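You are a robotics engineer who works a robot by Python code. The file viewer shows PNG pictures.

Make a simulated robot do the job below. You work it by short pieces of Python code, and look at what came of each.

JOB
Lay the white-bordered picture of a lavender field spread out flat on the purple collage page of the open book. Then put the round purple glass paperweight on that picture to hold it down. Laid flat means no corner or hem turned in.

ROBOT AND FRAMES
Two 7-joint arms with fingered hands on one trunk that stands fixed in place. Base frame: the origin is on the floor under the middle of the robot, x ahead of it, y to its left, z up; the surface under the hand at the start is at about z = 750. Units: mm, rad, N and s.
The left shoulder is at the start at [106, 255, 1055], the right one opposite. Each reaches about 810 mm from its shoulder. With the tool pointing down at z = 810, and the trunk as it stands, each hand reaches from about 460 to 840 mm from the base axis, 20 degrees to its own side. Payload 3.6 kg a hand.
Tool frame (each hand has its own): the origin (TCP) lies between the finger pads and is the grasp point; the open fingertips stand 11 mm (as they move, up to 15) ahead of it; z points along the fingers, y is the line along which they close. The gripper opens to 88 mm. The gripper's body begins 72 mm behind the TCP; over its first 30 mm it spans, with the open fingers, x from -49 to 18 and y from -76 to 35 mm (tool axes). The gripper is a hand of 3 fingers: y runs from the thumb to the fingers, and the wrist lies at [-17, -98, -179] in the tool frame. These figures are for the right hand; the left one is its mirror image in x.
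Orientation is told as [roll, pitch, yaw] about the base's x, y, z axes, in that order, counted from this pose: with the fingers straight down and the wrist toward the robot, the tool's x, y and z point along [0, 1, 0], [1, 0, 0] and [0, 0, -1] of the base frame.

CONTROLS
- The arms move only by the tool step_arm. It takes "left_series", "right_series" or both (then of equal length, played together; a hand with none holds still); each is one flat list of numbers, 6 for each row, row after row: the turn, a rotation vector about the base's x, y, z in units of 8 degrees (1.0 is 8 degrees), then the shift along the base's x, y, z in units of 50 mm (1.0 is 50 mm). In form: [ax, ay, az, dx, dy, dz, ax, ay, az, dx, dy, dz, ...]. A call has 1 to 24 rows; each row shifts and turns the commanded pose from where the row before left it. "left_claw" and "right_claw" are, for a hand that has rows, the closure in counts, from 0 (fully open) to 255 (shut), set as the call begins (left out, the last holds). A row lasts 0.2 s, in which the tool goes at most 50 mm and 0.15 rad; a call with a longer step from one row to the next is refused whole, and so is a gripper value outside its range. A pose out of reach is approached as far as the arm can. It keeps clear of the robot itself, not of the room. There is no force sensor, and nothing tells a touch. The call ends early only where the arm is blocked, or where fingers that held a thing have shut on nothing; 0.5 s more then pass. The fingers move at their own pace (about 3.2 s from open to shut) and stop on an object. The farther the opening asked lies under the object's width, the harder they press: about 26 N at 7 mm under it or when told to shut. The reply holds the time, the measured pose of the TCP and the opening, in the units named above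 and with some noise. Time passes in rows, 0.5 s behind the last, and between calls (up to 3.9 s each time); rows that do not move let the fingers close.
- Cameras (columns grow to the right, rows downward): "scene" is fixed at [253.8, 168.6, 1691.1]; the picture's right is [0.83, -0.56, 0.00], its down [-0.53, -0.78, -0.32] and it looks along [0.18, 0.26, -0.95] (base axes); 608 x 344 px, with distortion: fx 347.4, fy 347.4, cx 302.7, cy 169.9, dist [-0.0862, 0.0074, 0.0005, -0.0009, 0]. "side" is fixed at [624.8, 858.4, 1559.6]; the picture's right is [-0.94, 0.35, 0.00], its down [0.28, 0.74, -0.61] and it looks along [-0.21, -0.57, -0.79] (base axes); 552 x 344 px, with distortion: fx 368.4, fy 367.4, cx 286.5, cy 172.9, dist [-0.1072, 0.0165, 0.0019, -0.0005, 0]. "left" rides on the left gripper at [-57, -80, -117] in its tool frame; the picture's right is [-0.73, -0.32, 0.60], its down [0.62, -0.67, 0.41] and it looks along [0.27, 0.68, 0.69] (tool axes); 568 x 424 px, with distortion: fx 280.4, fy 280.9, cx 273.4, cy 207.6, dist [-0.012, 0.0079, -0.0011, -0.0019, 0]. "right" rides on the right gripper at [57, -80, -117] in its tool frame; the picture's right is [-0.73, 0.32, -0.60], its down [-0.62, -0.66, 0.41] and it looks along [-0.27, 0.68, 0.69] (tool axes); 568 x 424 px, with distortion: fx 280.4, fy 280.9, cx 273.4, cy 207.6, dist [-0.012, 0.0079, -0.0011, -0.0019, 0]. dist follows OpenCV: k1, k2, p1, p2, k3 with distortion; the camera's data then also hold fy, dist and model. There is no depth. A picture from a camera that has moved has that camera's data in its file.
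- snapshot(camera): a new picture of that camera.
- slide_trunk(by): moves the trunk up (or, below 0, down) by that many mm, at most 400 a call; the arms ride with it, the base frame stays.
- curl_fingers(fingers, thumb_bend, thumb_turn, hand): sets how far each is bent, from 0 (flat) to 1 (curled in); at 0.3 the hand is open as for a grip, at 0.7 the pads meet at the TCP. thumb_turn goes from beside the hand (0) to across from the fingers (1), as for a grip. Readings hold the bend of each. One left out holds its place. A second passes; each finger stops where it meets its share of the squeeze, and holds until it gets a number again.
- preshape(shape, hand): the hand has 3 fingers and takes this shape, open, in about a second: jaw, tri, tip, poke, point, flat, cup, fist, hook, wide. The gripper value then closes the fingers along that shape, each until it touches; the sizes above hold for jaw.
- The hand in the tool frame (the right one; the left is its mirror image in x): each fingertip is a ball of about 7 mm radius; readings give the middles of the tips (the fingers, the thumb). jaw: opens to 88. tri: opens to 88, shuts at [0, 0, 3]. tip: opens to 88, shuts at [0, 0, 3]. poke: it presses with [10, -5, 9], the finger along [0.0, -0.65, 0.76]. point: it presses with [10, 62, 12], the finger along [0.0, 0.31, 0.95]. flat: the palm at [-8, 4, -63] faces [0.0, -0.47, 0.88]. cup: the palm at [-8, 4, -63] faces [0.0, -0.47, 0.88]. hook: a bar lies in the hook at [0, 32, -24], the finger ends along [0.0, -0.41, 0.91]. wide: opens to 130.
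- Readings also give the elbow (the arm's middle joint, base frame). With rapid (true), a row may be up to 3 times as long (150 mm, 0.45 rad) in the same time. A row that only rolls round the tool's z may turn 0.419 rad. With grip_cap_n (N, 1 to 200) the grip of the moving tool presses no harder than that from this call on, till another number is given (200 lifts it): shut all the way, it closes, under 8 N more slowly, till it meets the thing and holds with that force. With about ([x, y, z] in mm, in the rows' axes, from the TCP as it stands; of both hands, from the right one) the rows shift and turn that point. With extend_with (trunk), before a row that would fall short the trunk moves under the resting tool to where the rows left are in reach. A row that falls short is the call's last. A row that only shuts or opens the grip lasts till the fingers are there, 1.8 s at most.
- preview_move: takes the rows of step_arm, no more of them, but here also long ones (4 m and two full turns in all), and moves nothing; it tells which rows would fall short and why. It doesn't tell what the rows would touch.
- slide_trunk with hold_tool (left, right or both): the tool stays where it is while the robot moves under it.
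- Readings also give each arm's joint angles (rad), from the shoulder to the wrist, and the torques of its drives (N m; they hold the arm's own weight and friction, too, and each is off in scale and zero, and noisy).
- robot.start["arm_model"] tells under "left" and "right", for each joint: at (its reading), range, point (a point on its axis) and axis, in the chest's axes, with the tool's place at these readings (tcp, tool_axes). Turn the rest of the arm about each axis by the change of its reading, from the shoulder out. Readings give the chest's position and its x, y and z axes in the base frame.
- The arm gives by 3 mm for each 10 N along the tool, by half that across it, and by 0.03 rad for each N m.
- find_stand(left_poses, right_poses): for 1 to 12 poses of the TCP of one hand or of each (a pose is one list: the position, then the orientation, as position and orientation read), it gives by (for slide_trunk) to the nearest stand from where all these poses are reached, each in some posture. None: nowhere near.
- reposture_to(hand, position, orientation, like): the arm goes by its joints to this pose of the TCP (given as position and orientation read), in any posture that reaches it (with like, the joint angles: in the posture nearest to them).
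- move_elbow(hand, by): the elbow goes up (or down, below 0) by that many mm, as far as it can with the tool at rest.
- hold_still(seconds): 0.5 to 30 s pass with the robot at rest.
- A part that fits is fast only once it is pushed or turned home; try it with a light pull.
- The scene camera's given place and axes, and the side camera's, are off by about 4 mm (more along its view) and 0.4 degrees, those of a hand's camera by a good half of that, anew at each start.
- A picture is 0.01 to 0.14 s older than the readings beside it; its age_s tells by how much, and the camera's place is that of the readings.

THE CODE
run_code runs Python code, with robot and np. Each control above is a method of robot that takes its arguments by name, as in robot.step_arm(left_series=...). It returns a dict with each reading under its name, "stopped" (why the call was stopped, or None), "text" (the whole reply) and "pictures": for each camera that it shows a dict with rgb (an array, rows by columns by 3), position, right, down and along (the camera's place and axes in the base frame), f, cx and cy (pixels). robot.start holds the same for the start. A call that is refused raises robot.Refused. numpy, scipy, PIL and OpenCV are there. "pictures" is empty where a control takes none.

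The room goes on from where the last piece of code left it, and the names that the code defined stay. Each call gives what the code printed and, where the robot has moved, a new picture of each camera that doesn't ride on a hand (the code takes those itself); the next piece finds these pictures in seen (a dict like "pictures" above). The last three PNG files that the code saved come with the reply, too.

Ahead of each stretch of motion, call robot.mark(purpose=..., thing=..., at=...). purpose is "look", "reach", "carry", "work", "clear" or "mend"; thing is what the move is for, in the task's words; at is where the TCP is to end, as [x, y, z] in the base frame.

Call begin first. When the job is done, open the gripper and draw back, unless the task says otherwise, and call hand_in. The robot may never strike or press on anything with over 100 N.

Request:
begin()

```text
The code runs in /workdir/runs/start0.
time_s: 0.0
left_position: [374.4, 433.6, 1053.4]
left_orientation: [0.0, 0.003, 0.0]
left_gripper_width: 87.6
left_shape: jaw
left_bend: [0.3, 0.3, 0.97]
left_fingertips: [[-10.3, 50.7, 2.6], [9.4, 51.3, 3.2], [0.6, -50.5, 1.8]]
left_joint angles: [0.117, 1.388, 0.998, 2.25, 1.613, -1.836, 0.541]
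left_joint torques: [5.6, 15.49, 5.33, -1.42, -0.25, 0.58, 0.05]
left_elbow: [118.2, 564.3, 1020.8]
right_position: [477.6, 20.5, 1009.0]
right_orientation: [-0.002, 0.002, 0.0]
right_gripper_width: 87.7
right_shape: jaw
right_bend: [0.3, 0.3, 0.97]
right_fingertips: [[10.3, 51.8, 2.4], [-10.2, 50.8, 3.4], [0.7, -50.3, 1.0]]
right_joint angles: [2.136, 0.192, -1.447, 1.906, -1.84, 1.726, -1.468]
right_joint torques: [12.83, 1.31, 5.2, -1.97, -0.56, 0.04, 0.08]
right_elbow: [400.5, -286.4, 1160.7]
trunk travel left (down, up): [-201.0, 557.0]
chest position: [89.7, 1.8, 1058.5]
chest axes: [[0.9739, 0.0001, -0.2268], [-0.0004, 1.0, -0.0013], [0.2268, 0.0014, 0.9739]]
at 0 s; pictures: scene, side
```

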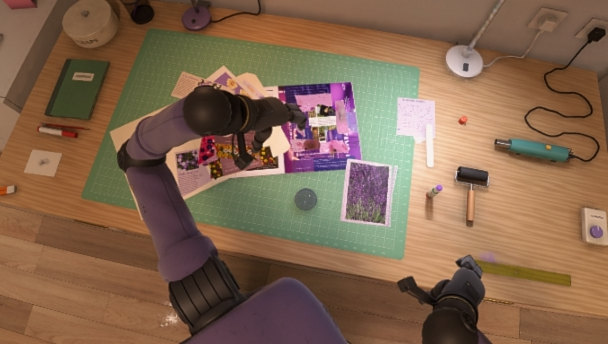

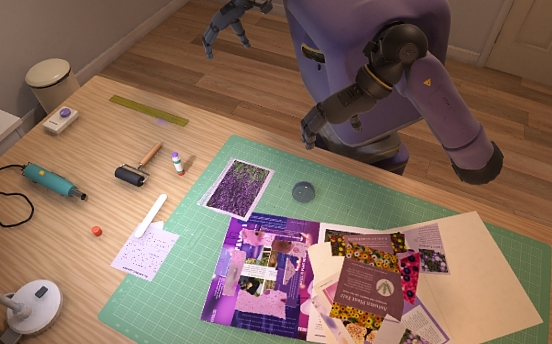

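```python
from PIL import Image
import cv2
print(robot.start.keys())
P=robot.start['pictures']
for k,v in P.items():
    print(k,{a:(b if a!='rgb' else b.shape) for a,b in v.items()})
def save(p,name,box=None,s=2):
    im=Image.fromarray(np.asarray(p['rgb']).astype(np.uint8))
    if box: im=im.crop(box)
    im=im.resize((int(im.width*s),int(im.height*s)),Image.LANCZOS); im.save(name)
save(P['scene'],'a.png',(240,60,460,260),5)
save(P['side'],'b.png',(160,130,380,344),5)
r=robot.snapshot(camera='right'); print(r.keys()); print(r['text'])
save(r['pictures']['right'],'c.png',None,2)
print(robot.start['arm_model'])
```

```text
dict_keys(['stopped', 'text', 'time_s', 'left_position', 'left_orientation', 'left_gripper_width', 'left_shape', 'left_bend', 'left_fingertips', 'left_joint angles', 'left_joint torques', 'left_elbow', 'right_position', 'right_orientation', 'right_gripper_width', 'right_shape', 'right_bend', 'right_fingertips', 'right_joint angles', 'right_joint torques', 'right_elbow', 'trunk travel left (down, up)', 'chest position', 'chest axes', 'pictures', 'arm_model'])
scene {'position': array([ 253.8,  168.6, 1691.1]), 'right': array([ 0.8256, -0.5642,  0.    ]), 'down': array([-0.5345, -0.7821, -0.3205]), 'along': array([ 0.1808,  0.2646, -0.9473]), 'f': 347.4, 'cx': 302.7, 'cy': 169.9, 'fy': 347.4, 'dist': array([-0.0862,  0.0074,  0.0005, -0.0009,  0.    ]), 'model': 'radial', 'age_s': 0.095, 'rgb': (344, 608, 3)}
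right {'position': array([ 396.4,   75.4, 1127.7]), 'right': array([ 0.3189, -0.7336,  0.6002]), 'down': array([-0.6651, -0.6243, -0.4096]), 'along': array([ 0.6751, -0.2685, -0.687 ]), 'f': 280.4, 'cx': 273.4, 'cy': 207.6, 'fy': 280.9, 'dist': array([-0.012 ,  0.0079, -0.0011, -0.0019,  0.    ]), 'model': 'radial', 'age_s': 0.1, 'rgb': (424, 568, 3)}
left {'position': array([ 295.2,  374.9, 1169.5]), 'right': array([-0.3182, -0.7349, -0.5989]), 'down': array([-0.6646,  0.6234, -0.4119]), 'along': array([ 0.676 ,  0.2671, -0.6867]), 'f': 280.4, 'cx': 273.4, 'cy': 207.6, 'fy': 280.9, 'dist': array([-0.012 ,  0.0079, -0.0011, -0.0019,  0.    ]), 'model': 'radial', 'age_s': 0.095, 'rgb': (424, 568, 3)}
side {'position': array([ 624.8,  858.4, 1559.6]), 'right': array([-0.937 ,  0.3494,  0.    ]), 'down': array([ 0.2758,  0.7398, -0.6137]), 'along': array([-0.2144, -0.575 , -0.7895]), 'f': 368.4, 'cx': 286.5, 'cy': 172.9, 'fy': 367.4, 'dist': array([-0.1072,  0.0165,  0.0019, -0.0005,  0.    ]), 'model': 'radial', 'age_s': 0.104, 'rgb': (344, 552, 3)}
dict_keys(['stopped', 'text', 'taken', 'pictures'])
taken
{'left': {'at': [0.11694, 1.38823, 0.9985, 2.24903, 1.61234, -1.83591, 0.5414], 'range': [[-1.15192, 2.96706], [-0.40143, 2.56563], [-2.56563, 2.56563], [0.03491, 2.51327], [-2.86234, 2.86234], [-2.00713, 2.00713], [-3.00197, 3.00197]], 'point': [[16.1, 185.2, 0.5], [16.0, 253.2, 0.6], [18.1, 345.3, -16.1], [35.5, 564.5, -29.4], [74.3, 543.6, 56.7], [138.5, 445.9, 213.8], [180.7, 446.0, 178.6]], 'axis': [[0.0003, -1.0, -0.0013], [0.9928, 0.0001, 0.1201], [-0.0215, -0.9836, 0.179], [0.8986, -0.0975, -0.4279], [-0.3278, 0.4991, -0.8022], [-0.3288, -0.8563, -0.3983], [-0.7688, -0.0022, 0.6395]], 'slides': [False, False, False, False, False, False, False], 'tcp': [274.7, 429.6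, 62.0], 'tool_axes': [[-0.0008, 1.0, 0.0025], [0.9734, 0.0002, 0.2291], [0.2291, 0.0026, -0.9734]]}, 'right': {'at': [2.13593, 0.19286, -1.44723, 1.90573, -1.83888, 1.72526, -1.46852], 'range': [[-1.15192, 2.96706], [-0.40143, 2.56563], [-2.56563, 2.56563], [0.03491, 2.51327], [-2.86234, 2.86234], [-2.00713, 2.00713], [-3.00197, 3.00197]], 'point': [[16.2, -188.0, 0.1], [16.2, -256.0, 0.0], [93.6, -274.0, 49.4], [277.0, -287.5, 170.8], [283.7, -192.9, 189.4], [247.8, -0.4, 193.8], [290.1, -0.4, 158.6]], 'axis': [[0.0003, -1.0, -0.0013], [0.5385, 0.0012, -0.8426], [0.8271, -0.192, 0.5283], [-0.5542, -0.1222, 0.8233], [-0.1835, 0.9828, 0.0224], [-0.636, -0.1014, -0.765], [0.7688, 0.0015, -0.6394]], 'slides': [False, False, False, False, False, False, False], 'tcp': [384.0, 16.6, 42.1], 'tool_axes': [[-0.0007, 1.0, 0.0015], [0.9734, 0.0003, 0.2292], [0.2292, 0.0017, -0.9734]]}}
at 0 s; pictures: a.png, b.png, c.png
```

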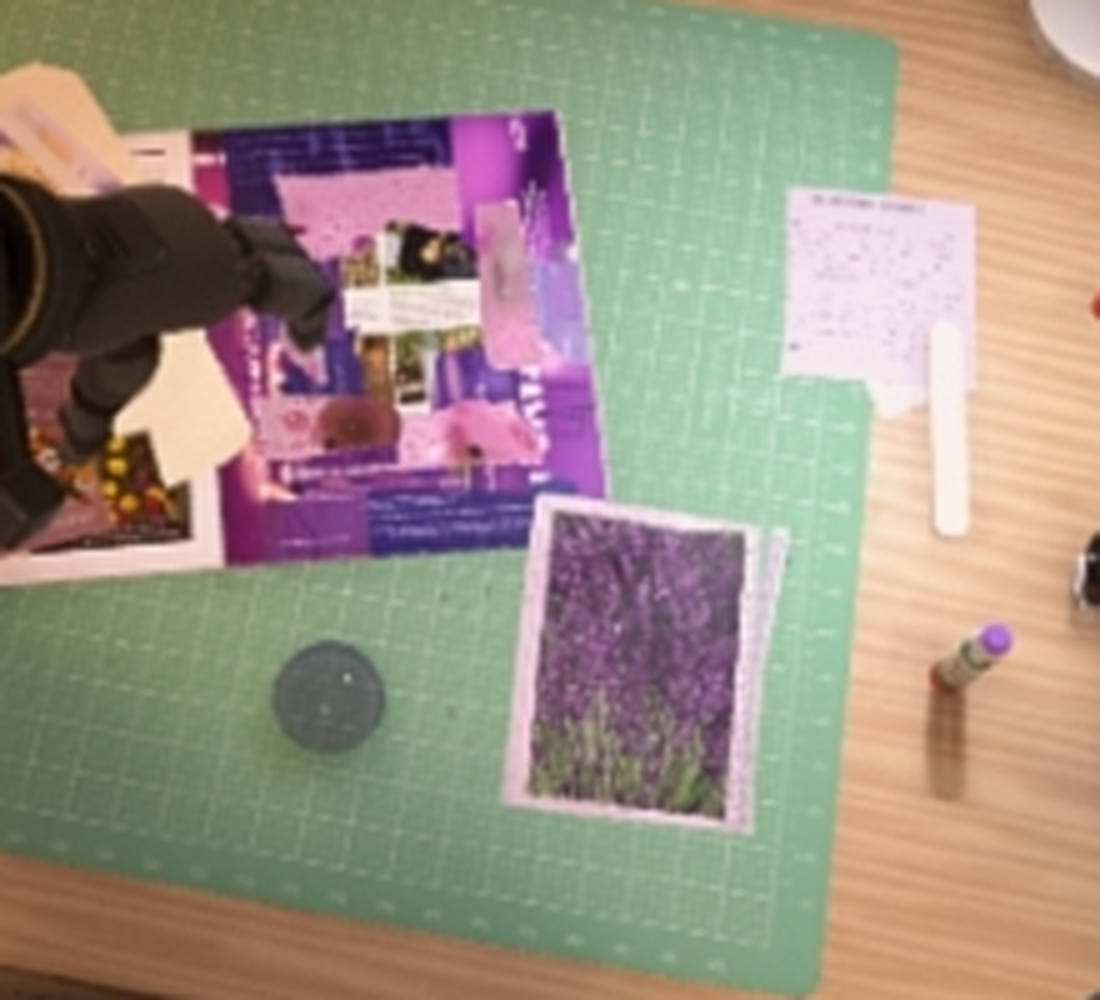

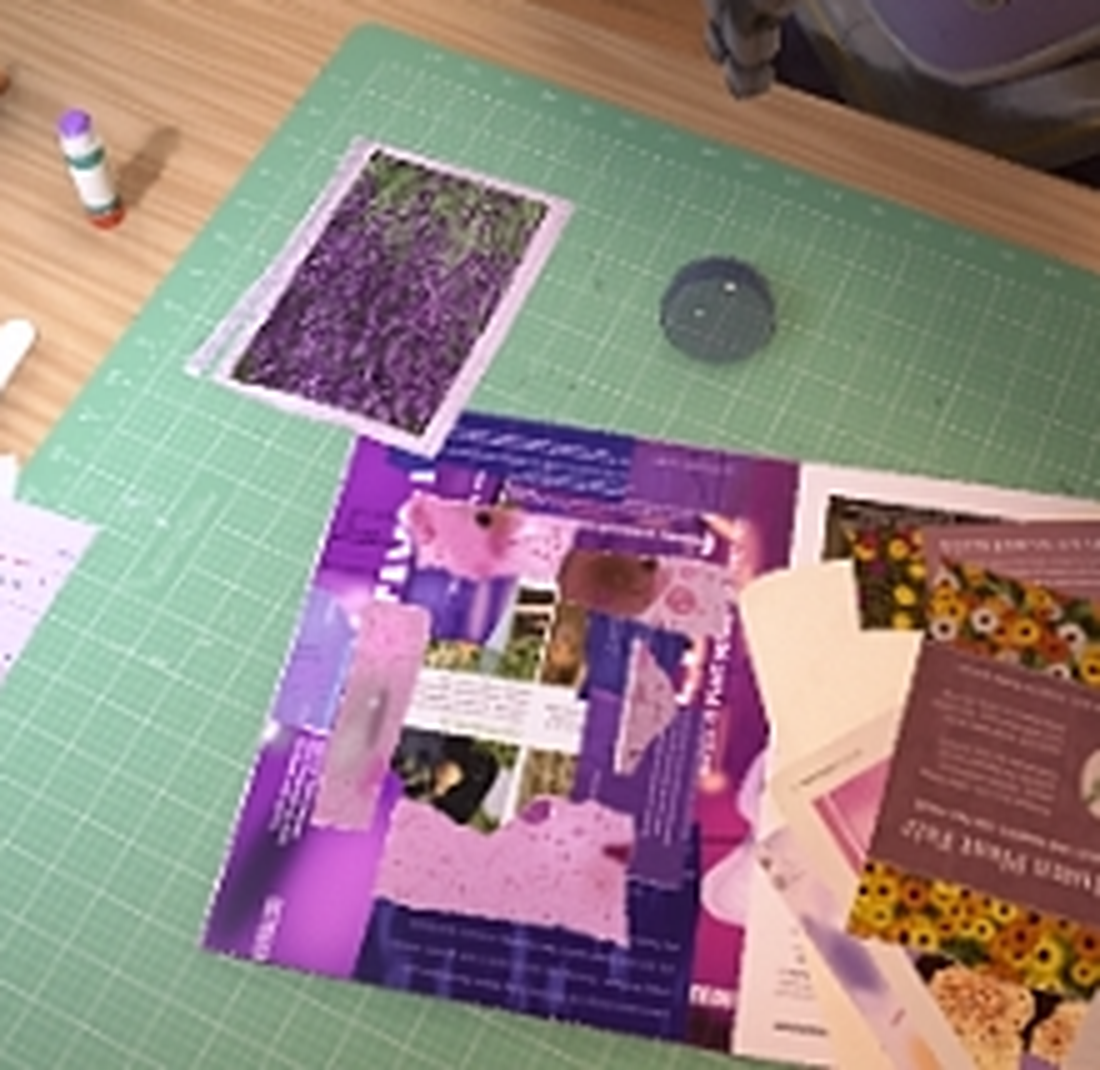

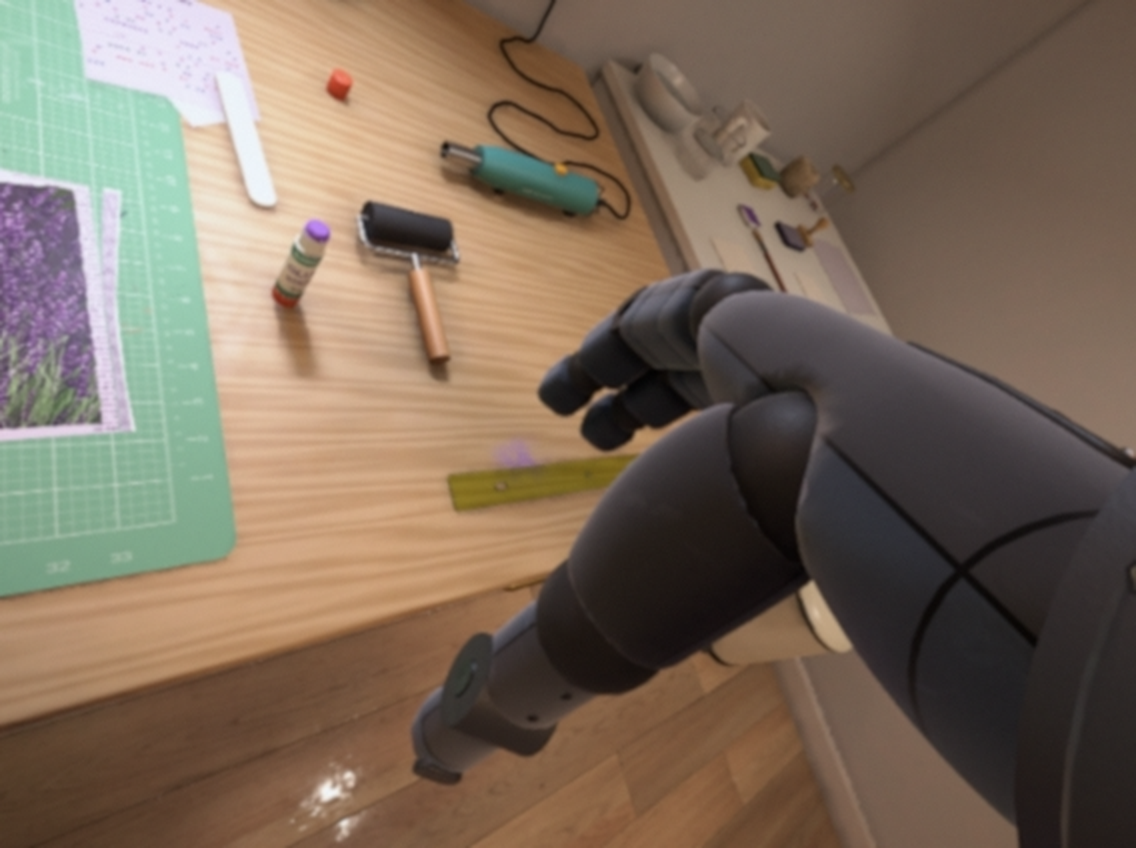

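```python
save(P['left'],'a.png',None,2)
save(P['right'],'b.png',(0,60,130,250),6)
def ray(p,u,v):
    K=np.array([[p['f'],0,p['cx']],[0,p['fy'],p['cy']],[0,0,1]])
    x,y=cv2.undistortPoints(np.array([[[u,v]]],float),K,np.array(p['dist']))[0,0]
    d=x*p['right']+y*p['down']+p['along']
    return np.array(p['position']),d/np.linalg.norm(d)
def onz(p,u,v,z=750):
    o,d=ray(p,u,v); return o+d*(z-o[2])/d[2]
def proj(p,X):
    X=np.atleast_2d(np.array(X,float))-p['position']
    c=np.stack([X@p['right'],X@p['down'],X@p['along']],1)
    K=np.array([[p['f'],0,p['cx']],[0,p['fy'],p['cy']],[0,0,1]])
    return cv2.projectPoints(c,np.zeros(3),np.zeros(3),K,np.array(p['dist']))[0][:,0]
def tri(obs):
    A=np.zeros((3,3));b=np.zeros(3);R=[]
    for p,u,v in obs:
        o,d=ray(p,u,v);M=np.eye(3)-np.outer(d,d);A+=M;b+=M@o;R.append((M,o))
    X=np.linalg.solve(A,b)
    return X,[round(np.linalg.norm(M@(X-o)),1) for M,o in R]
np.set_printoptions(precision=1,suppress=True)
sc=lambda x,y:(P['scene'],240+x/5-.5,60+y/5-.5)
sd=lambda x,y:(P['side'],160+x/5-.5,130+y/5-.5)
pts={'picTL':((538,494),(432,457)),'picTR':((760,527),(213,378)),'picBR':((750,833),(360,137)),'picBL':((503,803),(574,203)),'strip':((790,530),(185,371)),
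'pageTR':((556,110),(203,946)),'pageBL':((223,567),(800,462)),'pageTL':((191,131),(733,1053)),'pw':((329,697),(717,310)),'matBR':((818,995),(360,22))}
for k,(a,b) in pts.items():
    print(k,tri([sc(*a),sd(*b)]),onz(*sc(*a)),onz(*sd(*b)))
save(P['scene'],'c.png',None,2.5)
```

```text
picTL (array([556. , 385.1, 762.5]), [np.float64(0.4), np.float64(0.4)]) [559.7 388.2 750. ] [555.2 377.4 750. ]
picTR (array([649.7, 298.1, 759.4]), [np.float64(0.5), np.float64(0.5)]) [654.1 299.2 750. ] [649.6 291.8 750. ]
picBR (array([534.8, 164.2, 757.6]), [np.float64(0.8), np.float64(0.8)]) [537.8 163.8 750. ] [533.3 158.2 750. ]
picBL (array([435. , 253.3, 757.5]), [np.float64(0.3), np.float64(0.3)]) [436.1 254.2 750. ] [433.5 247.5 750. ]
strip (array([663.1, 287.2, 757.8]), [np.float64(1.0), np.float64(1.0)]) [667.5 287.9 750. ] [662.6 282.3 750. ]
pageTR (array([718.1, 583.1, 763.6]), [np.float64(0.1), np.float64(0.1)]) [724.8 589.2 750. ] [719.7 578.4 750. ]
pageBL (array([383.9, 450.6, 759.7]), [np.float64(0.8), np.float64(0.8)]) [384.5 453.9 750. ] [381.7 445.2 750. ]
pageTL (array([522.9, 700.2, 760. ]), [np.float64(0.3), np.float64(0.3)]) [526.  705.7 750. ] [521.3 698.4 750. ]
pw (array([389.8, 353.6, 765.4]), [np.float64(0.8), np.float64(0.8)]) [391.3 357.1 750. ] [385.9 343.4 750. ]
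matBR (array([510.9,  75.8, 757.8]), [np.float64(0.8), np.float64(0.8)]) [513.8  74.7 750. ] [509.2  68.7 750. ]
at 0 s; pictures: a.png, b.png, c.png
```

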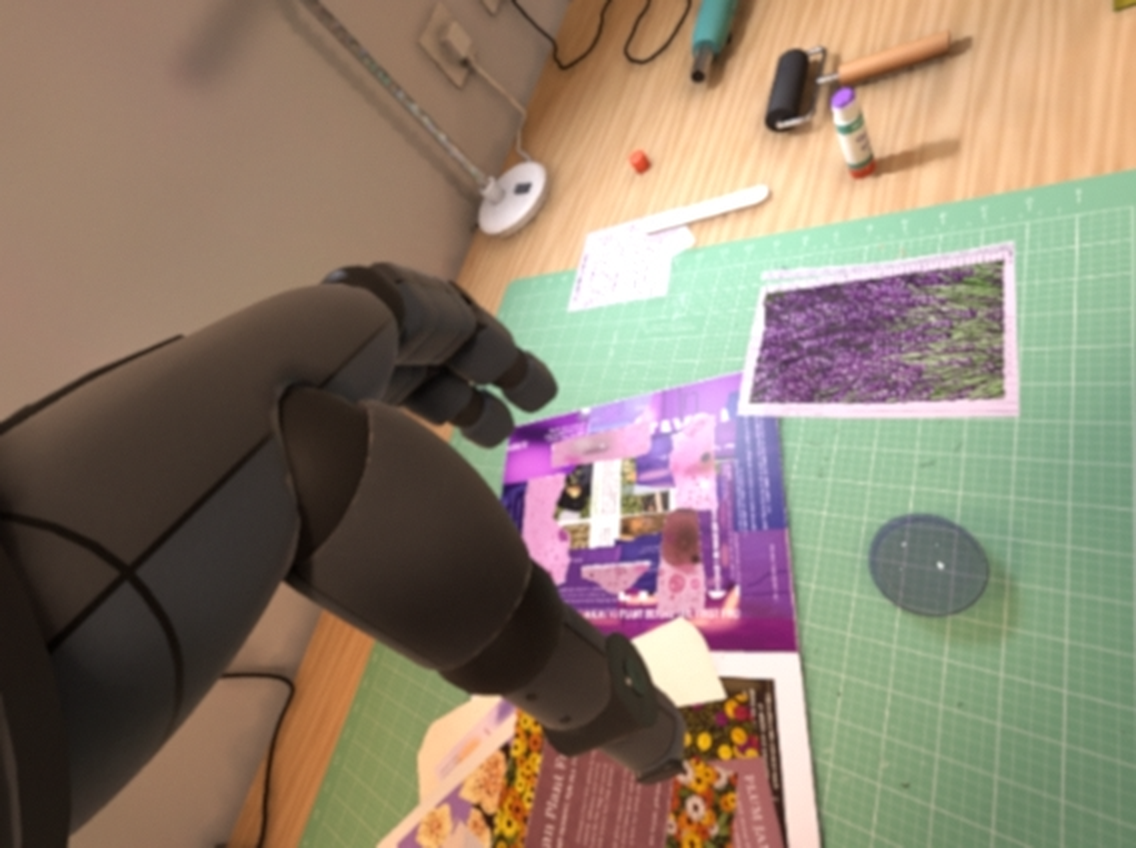

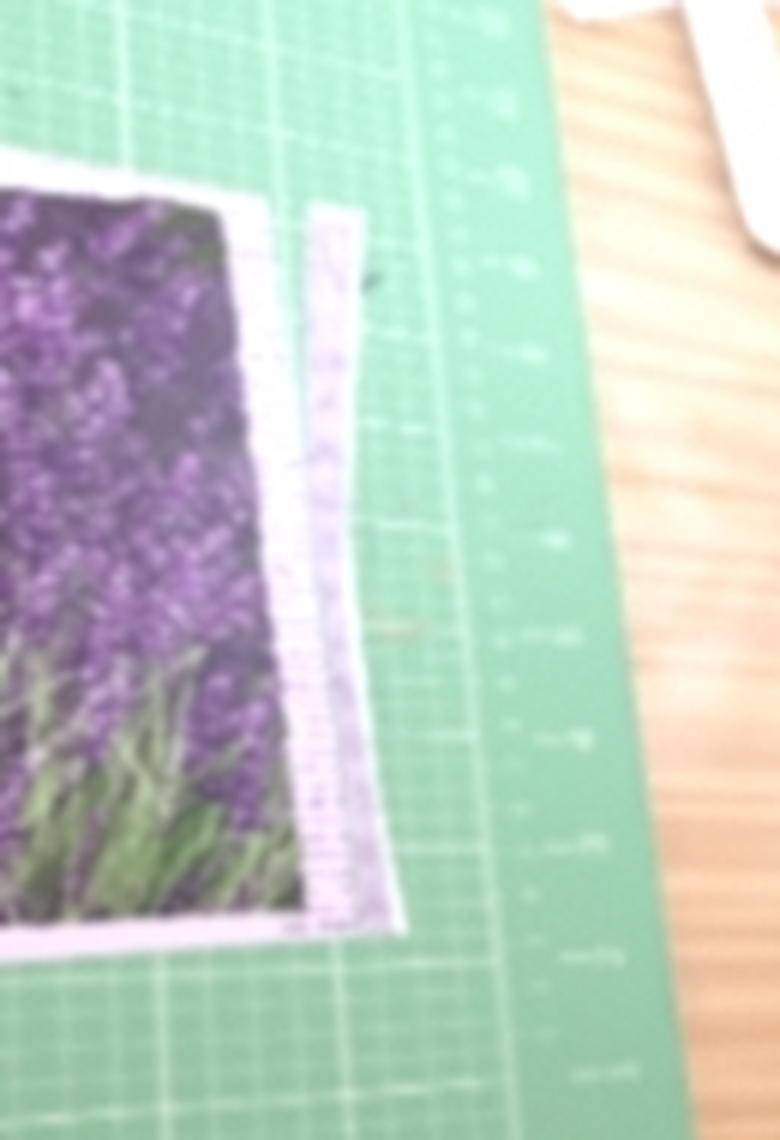

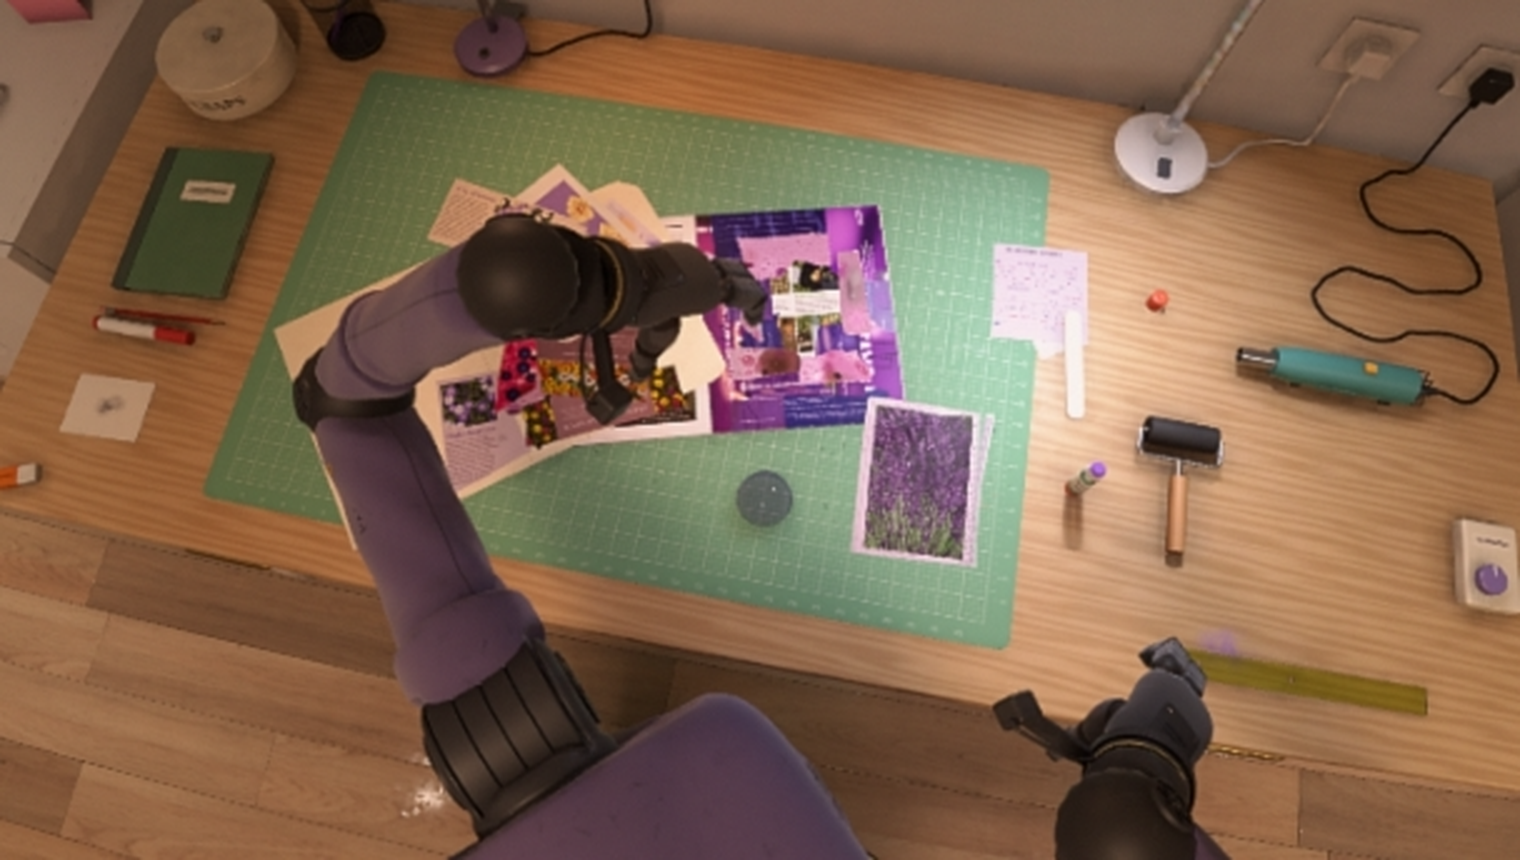

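```python
def avg(cam,n=6):
    ps=[robot.snapshot(camera=cam)['pictures'][cam] for _ in range(n)]
    p=dict(ps[0]); p['rgb']=np.mean([np.asarray(q['rgb'],float) for q in ps],0)
    for k in ['position','right','down','along']: p[k]=np.mean([q[k] for q in ps],0)
    return p
A0={c:avg(c) for c in ['scene','side','left','right']}
def rect(p,x0,x1,y0,y1,z,s=2):
    # image up = +x, left = +y
    xs=np.arange(x1,x0,-1/s); ys=np.arange(y1,y0,-1/s)
    X,Y=np.meshgrid(xs,ys,indexing='ij')
    pts=np.stack([X.ravel(),Y.ravel(),np.full(X.size,z)],1)-p['position']
    c=np.stack([pts@p['right'],pts@p['down'],pts@p['along']],1)
    x=c[:,0]/c[:,2];y=c[:,1]/c[:,2];r2=x*x+y*y;k1,k2,p1,p2,k3=p['dist']
    g=1+k1*r2+k2*r2*r2
    u=p['f']*(x*g+2*p1*x*y+p2*(r2+2*x*x))+p['cx'];v=p['fy']*(y*g+p1*(r2+2*y*y)+2*p2*x*y)+p['cy']
    u[c[:,2]<=0]=-1
    return np.clip(cv2.remap(np.asarray(p['rgb'],np.float32),u.reshape(X.shape).astype(np.float32),v.reshape(X.shape).astype(np.float32),cv2.INTER_CUBIC),0,255).astype(np.uint8)
ims=[rect(A0[c],340,700,130,450,757,2) for c in ['scene','side','left','right']]
Image.fromarray(np.vstack([np.hstack(ims[:2]),np.hstack(ims[2:])])).save('a.png')
save(A0['left'],'b.png',(350,105,530,225),7)
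save(A0['left'],'c.png',(360,190,520,350),7)
for c in A0: print(c,A0[c]['position'])
```

```text
scene [ 253.8  168.6 1691.1]
side [ 624.8  858.4 1559.6]
left [ 295.2  374.9 1169.5]
right [ 396.4   75.4 1127.7]
at 0 s; pictures: a.png, b.png, c.png
```

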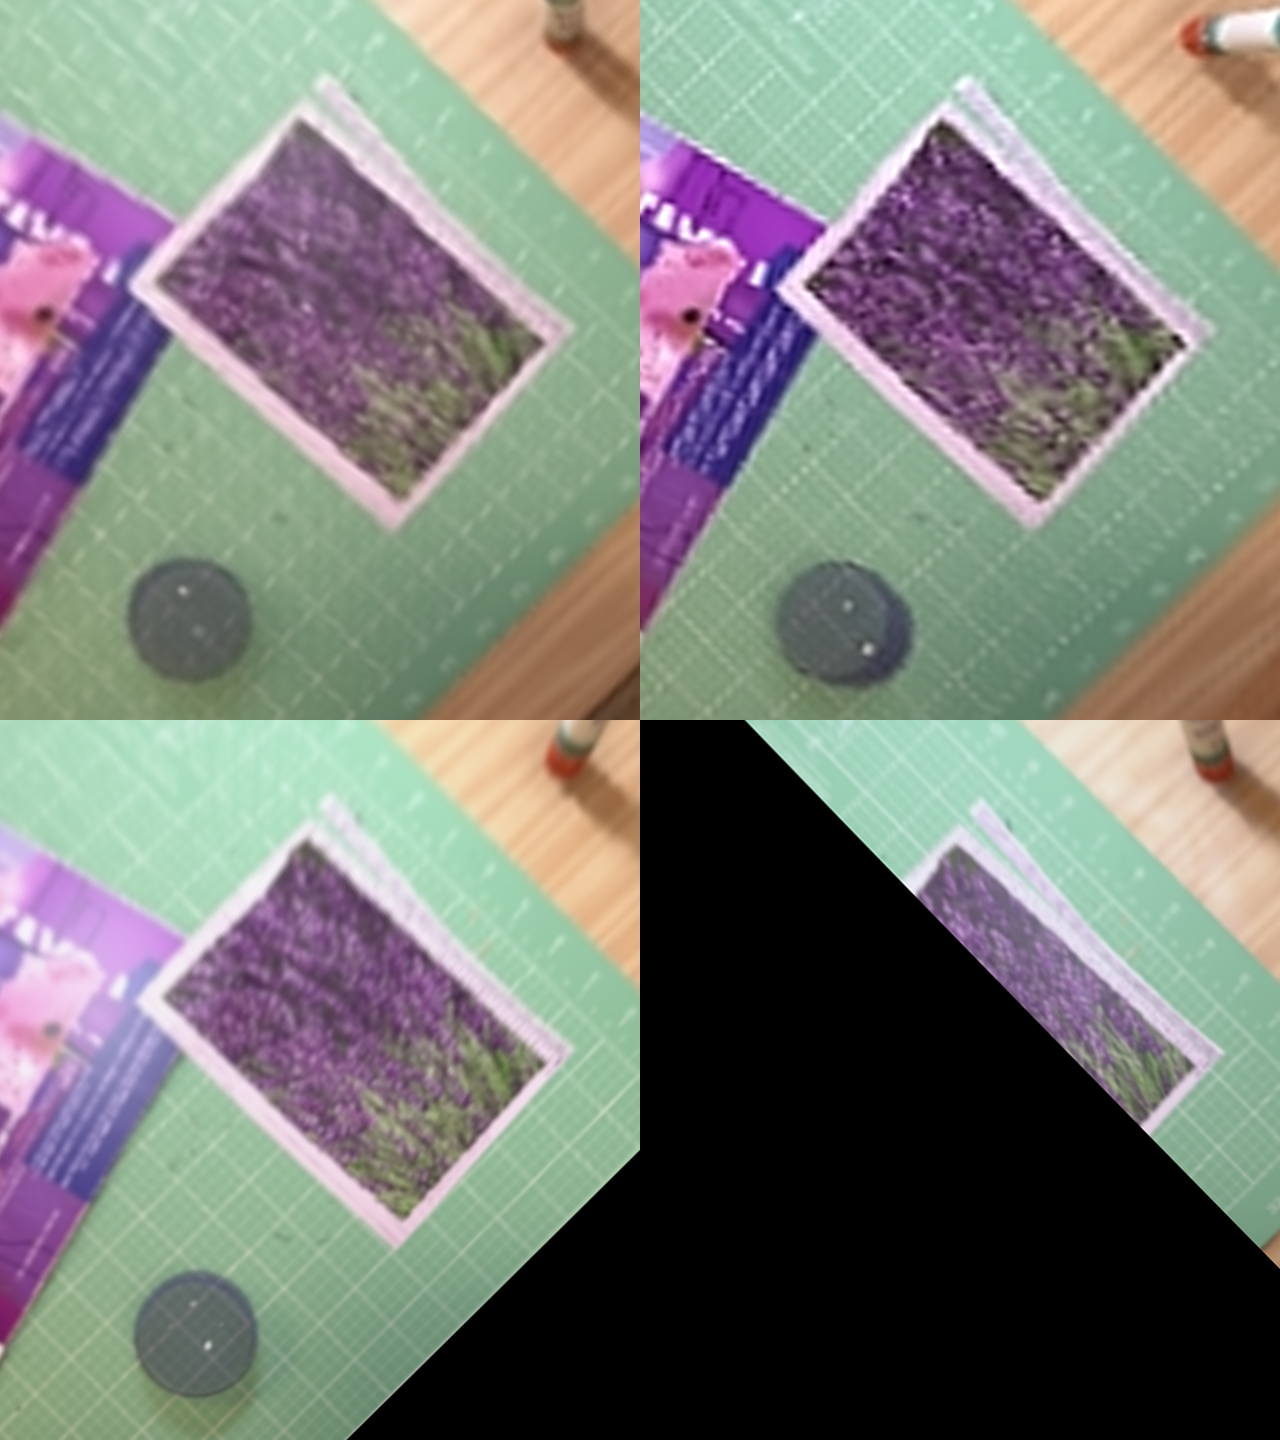

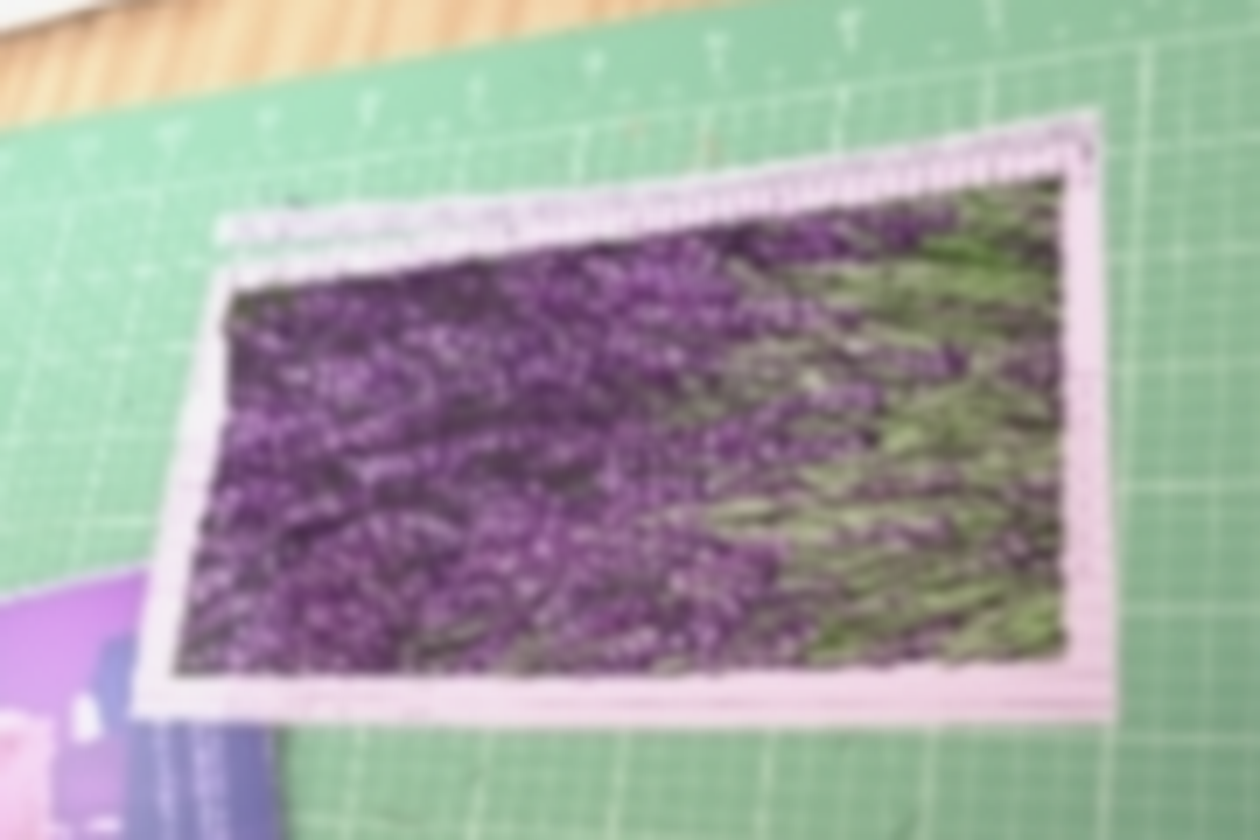

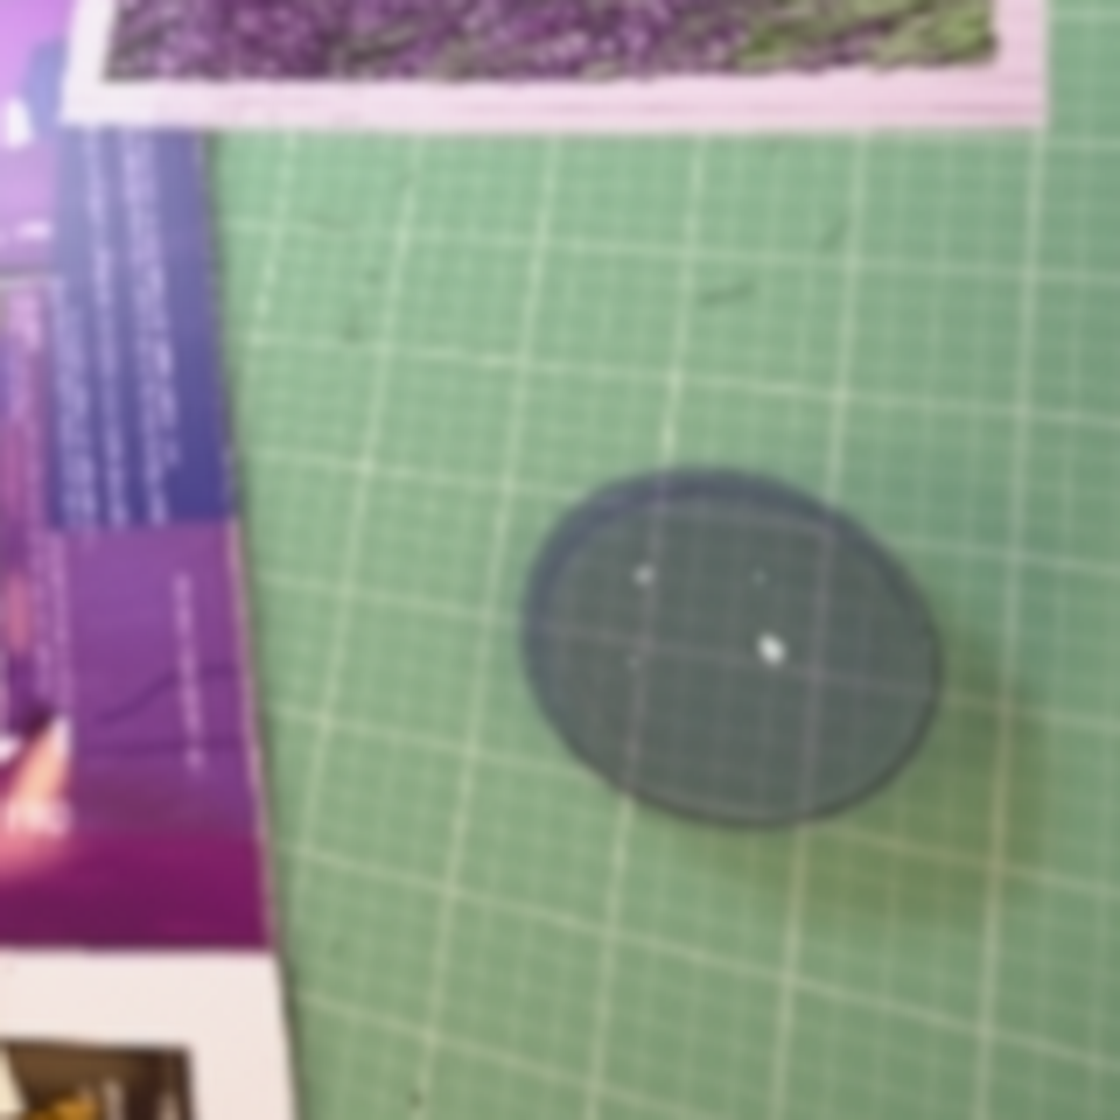

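```python
X0,X1,Y0,Y1=150,950,-100,850
RS={c:rect(A0[c],X0,X1,Y0,Y1,755,1.5) for c in A0}
Image.fromarray(np.vstack([np.hstack([RS['scene'],RS['side']]),np.hstack([RS['left'],RS['right']])])).resize((1900,1600)).save('a.png')
```

```text
at 0 s; pictures: a.png
```

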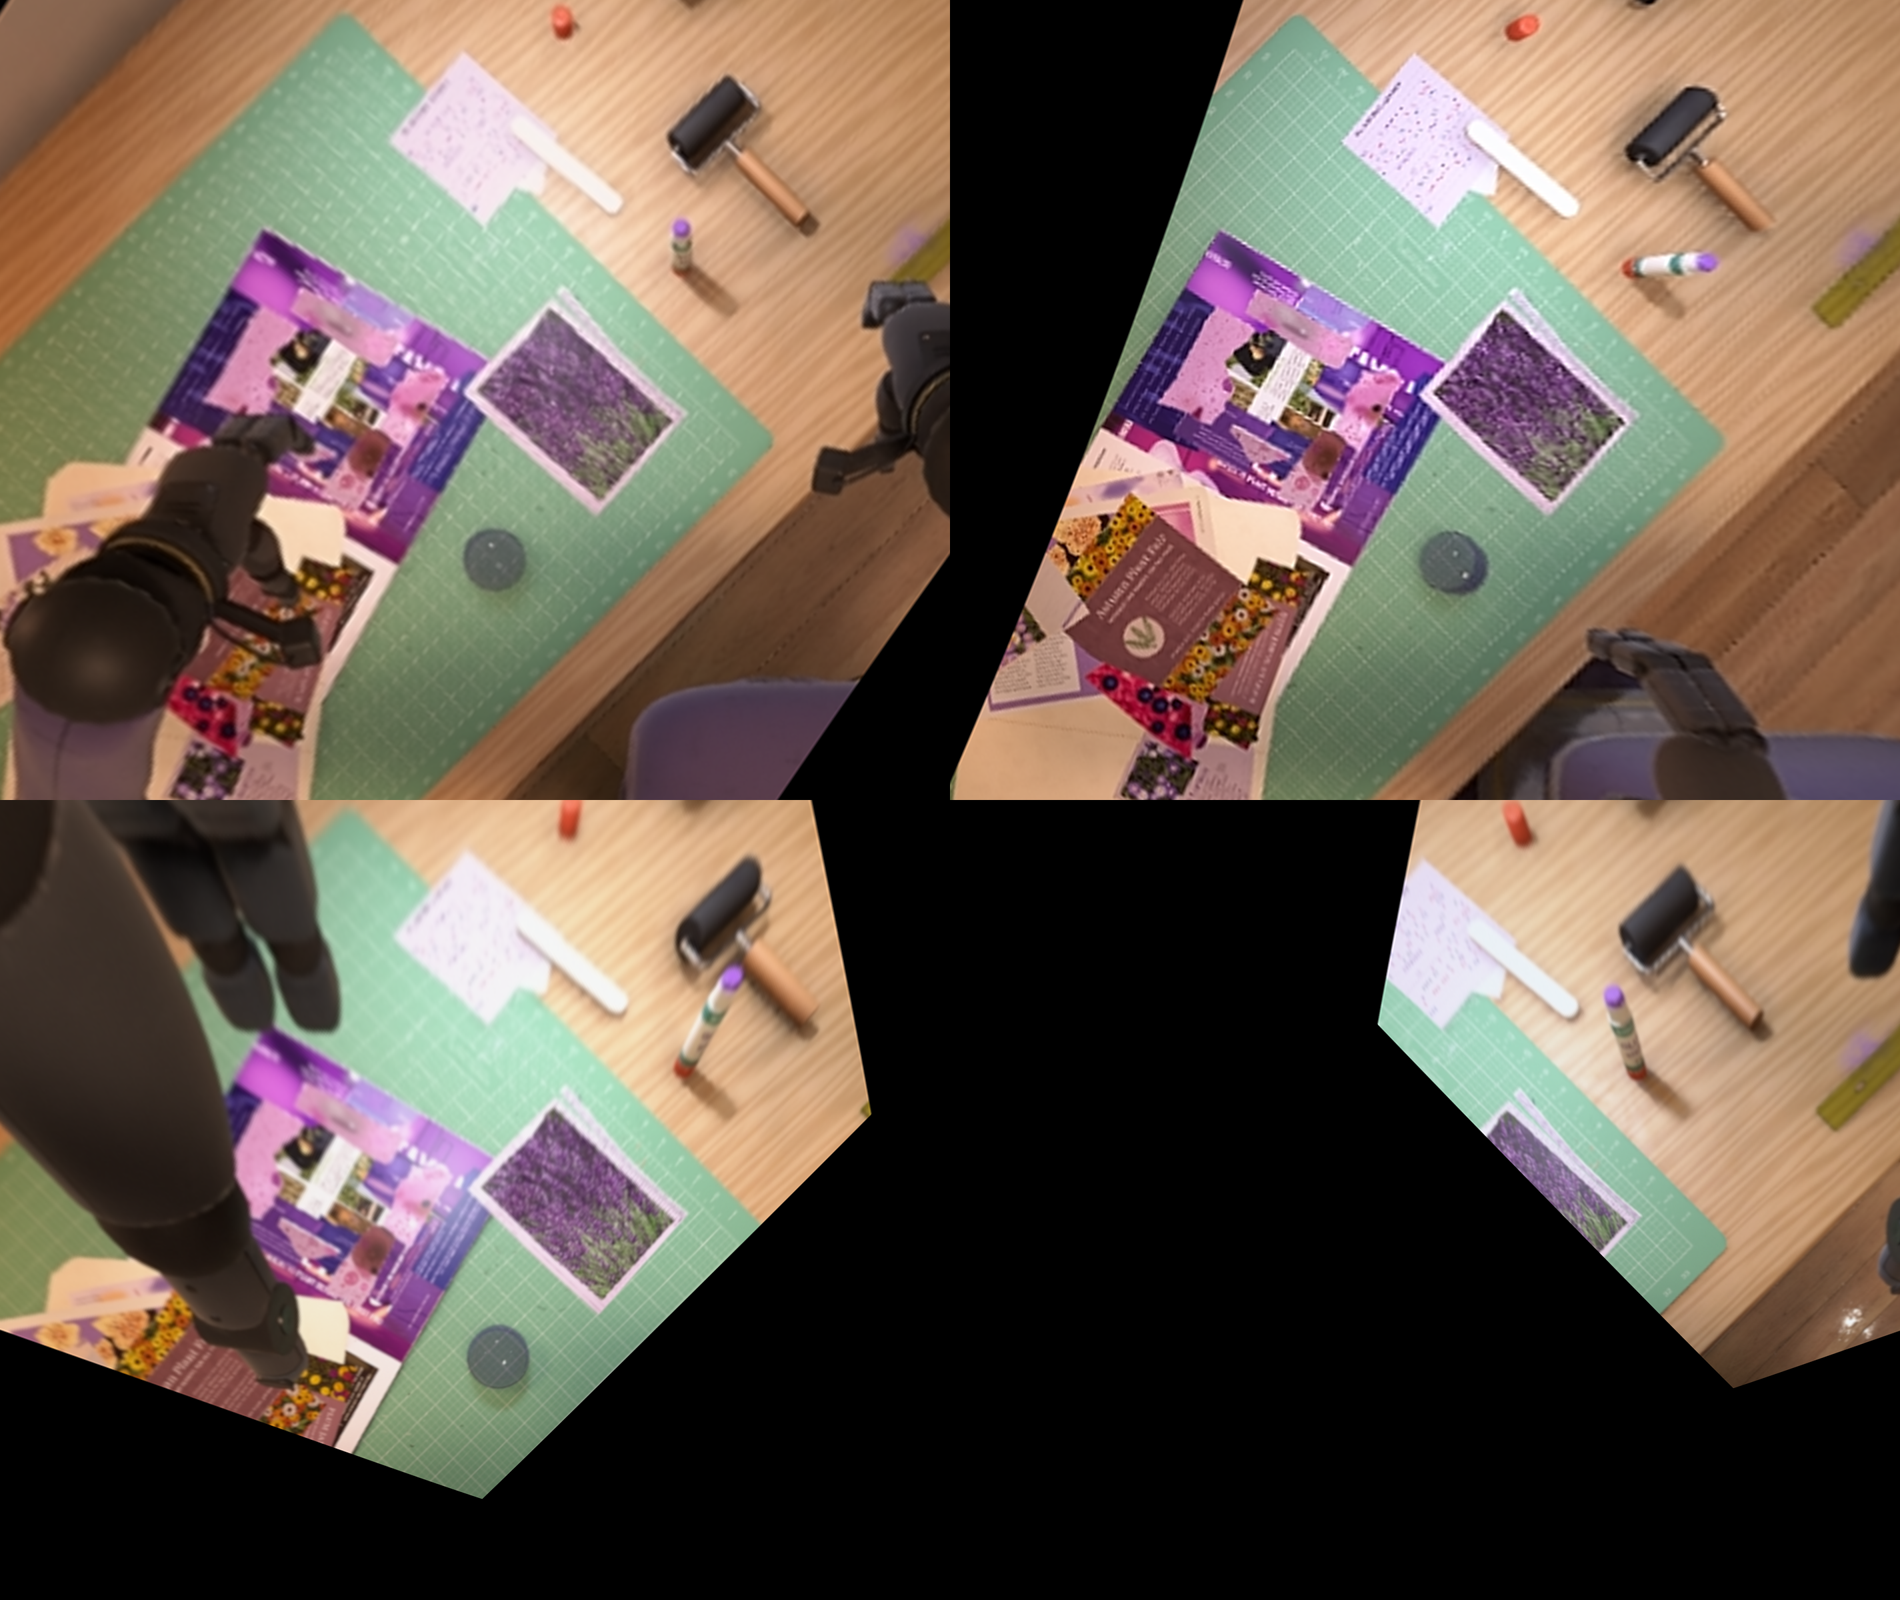

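```python
from scipy.optimize import least_squares
from scipy.spatial.transform import Rotation as Rot
def feat(im):
    g=im.astype(np.float32)
    return cv2.GaussianBlur(g,(0,0),2.5)-cv2.GaussianBlur(g,(0,0),14)
def match(pa,pb,x,y,z,h=20,m=11,s=2):
    a=rect(pa,x-h-m,x+h+m,y-h-m,y+h+m,z,s);b=rect(pb,x-h-m,x+h+m,y-h-m,y+h+m,z,s)
    if (a.sum(2)==0).mean()>0.02 or (b.sum(2)==0).mean()>0.02: return None
    a=feat(a)[m*s:-m*s,m*s:-m*s];b=feat(b)
    r=cv2.matchTemplate(b,a,cv2.TM_CCOEFF_NORMED)
    i,j=np.unravel_index(r.argmax(),r.shape)
    if not(0<i<r.shape[0]-1 and 0<j<r.shape[1]-1): return None
    di=.5*(r[i-1,j]-r[i+1,j])/(r[i-1,j]-2*r[i,j]+r[i+1,j]);dj=.5*(r[i,j-1]-r[i,j+1])/(r[i,j-1]-2*r[i,j]+r[i,j+1])
    return np.array([x-(i+di-m*s)/s,y-(j+dj-m*s)/s,z]),r.max()
cand={'mat':[(810,458),(724,365),(658,292),(535,170),(440,253),(510,82),(932,503),(540,205),(500,240),(570,230),(600,255),(630,290),(470,255),(550,270),(520,300)],
'tab':[(893,386),(758,312),(640,-20),(708,-58)],
'pic':[(560,340),(590,325),(556,378)],
'page':[(712,586),(595,553),(550,430),(495,480),(600,445),(540,535),(620,490),(565,580),(640,555),(460,505),(392,450),(580,510),(465,425),(630,590),(530,470),(690,590)]}
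obs=[];pts0=[];kinds=[]
for kind,L in cand.items():
    for x,y in L:
        o={'side':proj(A0['side'],[x,y,755])[0]}
        for c in ['scene','left','right']:
            m=match(A0['side'],A0[c],x,y,755)
            if m and m[1]>0.7:o[c]=proj(A0[c],m[0])[0]
        if len(o)>1: obs.append(o);pts0.append([x,y,755]);kinds.append(kind)
cams=['scene','side','left','right']
def adj(p,d):
    q=dict(p);R=Rot.from_rotvec(d[3:]).as_matrix();q['position']=p['position']+d[:3]
    for k in ['right','down','along']:q[k]=R@p[k]
    return q
sig=np.array([[3,3,4,.005,.005,.005]]*2+[[1.7,1.7,1.7,.003,.003,.003]]*2)
def res(v):
    D=v[:24].reshape(4,6)*sig;zm=v[24];X=v[25:].reshape(-1,3)
    C={c:adj(A0[c],D[i]) for i,c in enumerate(cams)}
    r=list(v[:24])
    for o,x,k in zip(obs,X,kinds):
        for c,uv in o.items(): r+=list((proj(C[c],x)[0]-uv)/0.2)
        if k=='mat': r.append((x[2]-zm)/0.7)
    return np.array(r)
sol=least_squares(res,np.r_[np.zeros(24),753,np.ravel(pts0)],loss='soft_l1')
v=sol.x;D=v[:24].reshape(4,6)*sig;print(v[:24].reshape(4,6),v[24], np.sqrt(np.linalg.inv(sol.jac.T@sol.jac)[24,24]))
for o,x,k in zip(obs,v[25:].reshape(-1,3),kinds):print(k,x,list(o))
C0={c:adj(A0[c],D[i]) for i,c in enumerate(cams)}
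print(np.std(res(v)))
```

```text
[[-0.1 -1.6 -0.8  0.3 -0.  -0.7]
 [ 0.5  0.  -0.5 -0.2 -0.3 -0.2]
 [-0.2  0.7  0.1 -1.7  1.5  0.4]
 [ 0.  -0.1  0.4 -0.3 -0.3  0.3]] 751.2694583038069 2.3959760145742424
mat [812.6 456.5 751.8] ['side', 'scene', 'left']
mat [726.4 363.6 751.8] ['side', 'scene', 'left', 'right']
mat [659.9 290.  751.4] ['side', 'scene', 'left', 'right']
mat [536.5 167.8 751.6] ['side', 'scene', 'left', 'right']
mat [441.5 250.7 751.1] ['side', 'scene', 'left']
mat [510.3  77.9 750.3] ['side', 'scene', 'right']
mat [935.3 500.6 750.8] ['side', 'scene', 'left']
mat [541.3 202.6 751. ] ['side', 'scene', 'left']
mat [501.4 237.7 751.1] ['side', 'scene', 'left']
mat [571.6 228.  751.3] ['side', 'scene', 'left']
mat [601.8 253.2 751.4] ['side', 'scene', 'left']
mat [631.8 288.  751.2] ['side', 'scene', 'left']
mat [471.6 253.  751.3] ['side', 'scene', 'left']
mat [551.5 267.6 751.1] ['side', 'scene', 'left']
mat [521.9 298.1 751.6] ['side', 'scene', 'left']
tab [896.5 382.8 750.2] ['side', 'scene', 'left']
tab [760.6 308.9 750.4] ['side', 'scene', 'left', 'right']
tab [642.1 -25.4 750. ] ['side', 'right']
tab [710.  -63.4 749.6] ['side', 'scene', 'right']
pic [562.1 340.4 755. ] ['side', 'scene', 'left']
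pic [592.1 324.2 753.4] ['side', 'scene', 'left']
pic [558.1 378.6 755.3] ['side', 'scene', 'left']
page [714.3 585.2 753.1] ['side', 'scene']
page [597.3 552.8 754.5] ['side', 'scene', 'left']
page [552.2 430.  754.3] ['side', 'scene', 'left']
page [497.3 479.9 754.2] ['side', 'scene', 'left']
page [602.1 445.  754.6] ['side', 'scene', 'left']
page [542.1 535.  754.3] ['side', 'scene', 'left']
page [622.1 490.  754.8] ['side', 'scene', 'left']
page [567.3 579.8 754.4] ['side', 'scene', 'left']
page [642.  555.  754.8] ['side', 'scene', 'left']
page [462.6 504.8 754.3] ['side', 'scene', 'left']
page [394.6 449.9 753.9] ['side', 'scene', 'left']
page [582.  510.5 755.2] ['side', 'scene', 'left']
page [467.3 424.9 754.3] ['side', 'scene', 'left']
page [632.1 590.1 755. ] ['side', 'scene', 'left']
page [532.2 470.  754.3] ['side', 'scene', 'left']
page [692.4 589.2 753.6] ['side', 'scene', 'left']
0.4002784695403348
at 0 s; pictures: none, as the robot has not moved
```

```python
zs=np.arange(746,766,0.5)
def nf(im):
    g=im.astype(np.float32).mean(2); return cv2.GaussianBlur(g,(0,0),2.5)-cv2.GaussianBlur(g,(0,0),10)
S=[]
for z in zs:
    I=[nf(rect(C0[c],400,700,140,440,z,2)) for c in ['scene','side','left']]
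    G=lambda a:cv2.GaussianBlur(a,(0,0),12)
    S.append(sum(G(I[i]*I[j])/np.sqrt(G(I[i]**2)*G(I[j]**2)+1e-3) for i,j in[(0,1),(1,2),(0,2)]))
H=zs[np.argmax(S,0)]
hm=cv2.applyColorMap(np.clip((H-749)*25,0,255).astype(np.uint8),cv2.COLORMAP_JET)[:,:,::-1]
Image.fromarray(np.hstack([rect(C0['left'],400,700,140,440,752,2),hm])).save('a.png')
ims=[rect(C0[c],340,450,295,405,751.5,5) for c in ['scene','side','left']]
Image.fromarray(np.hstack(ims)).save('b.png')
Image.fromarray(rect(C0['side'],340,760,130,730,754,2)).save('c.png')
```

```text
at 0 s; pictures: a.png, b.png, c.png
```

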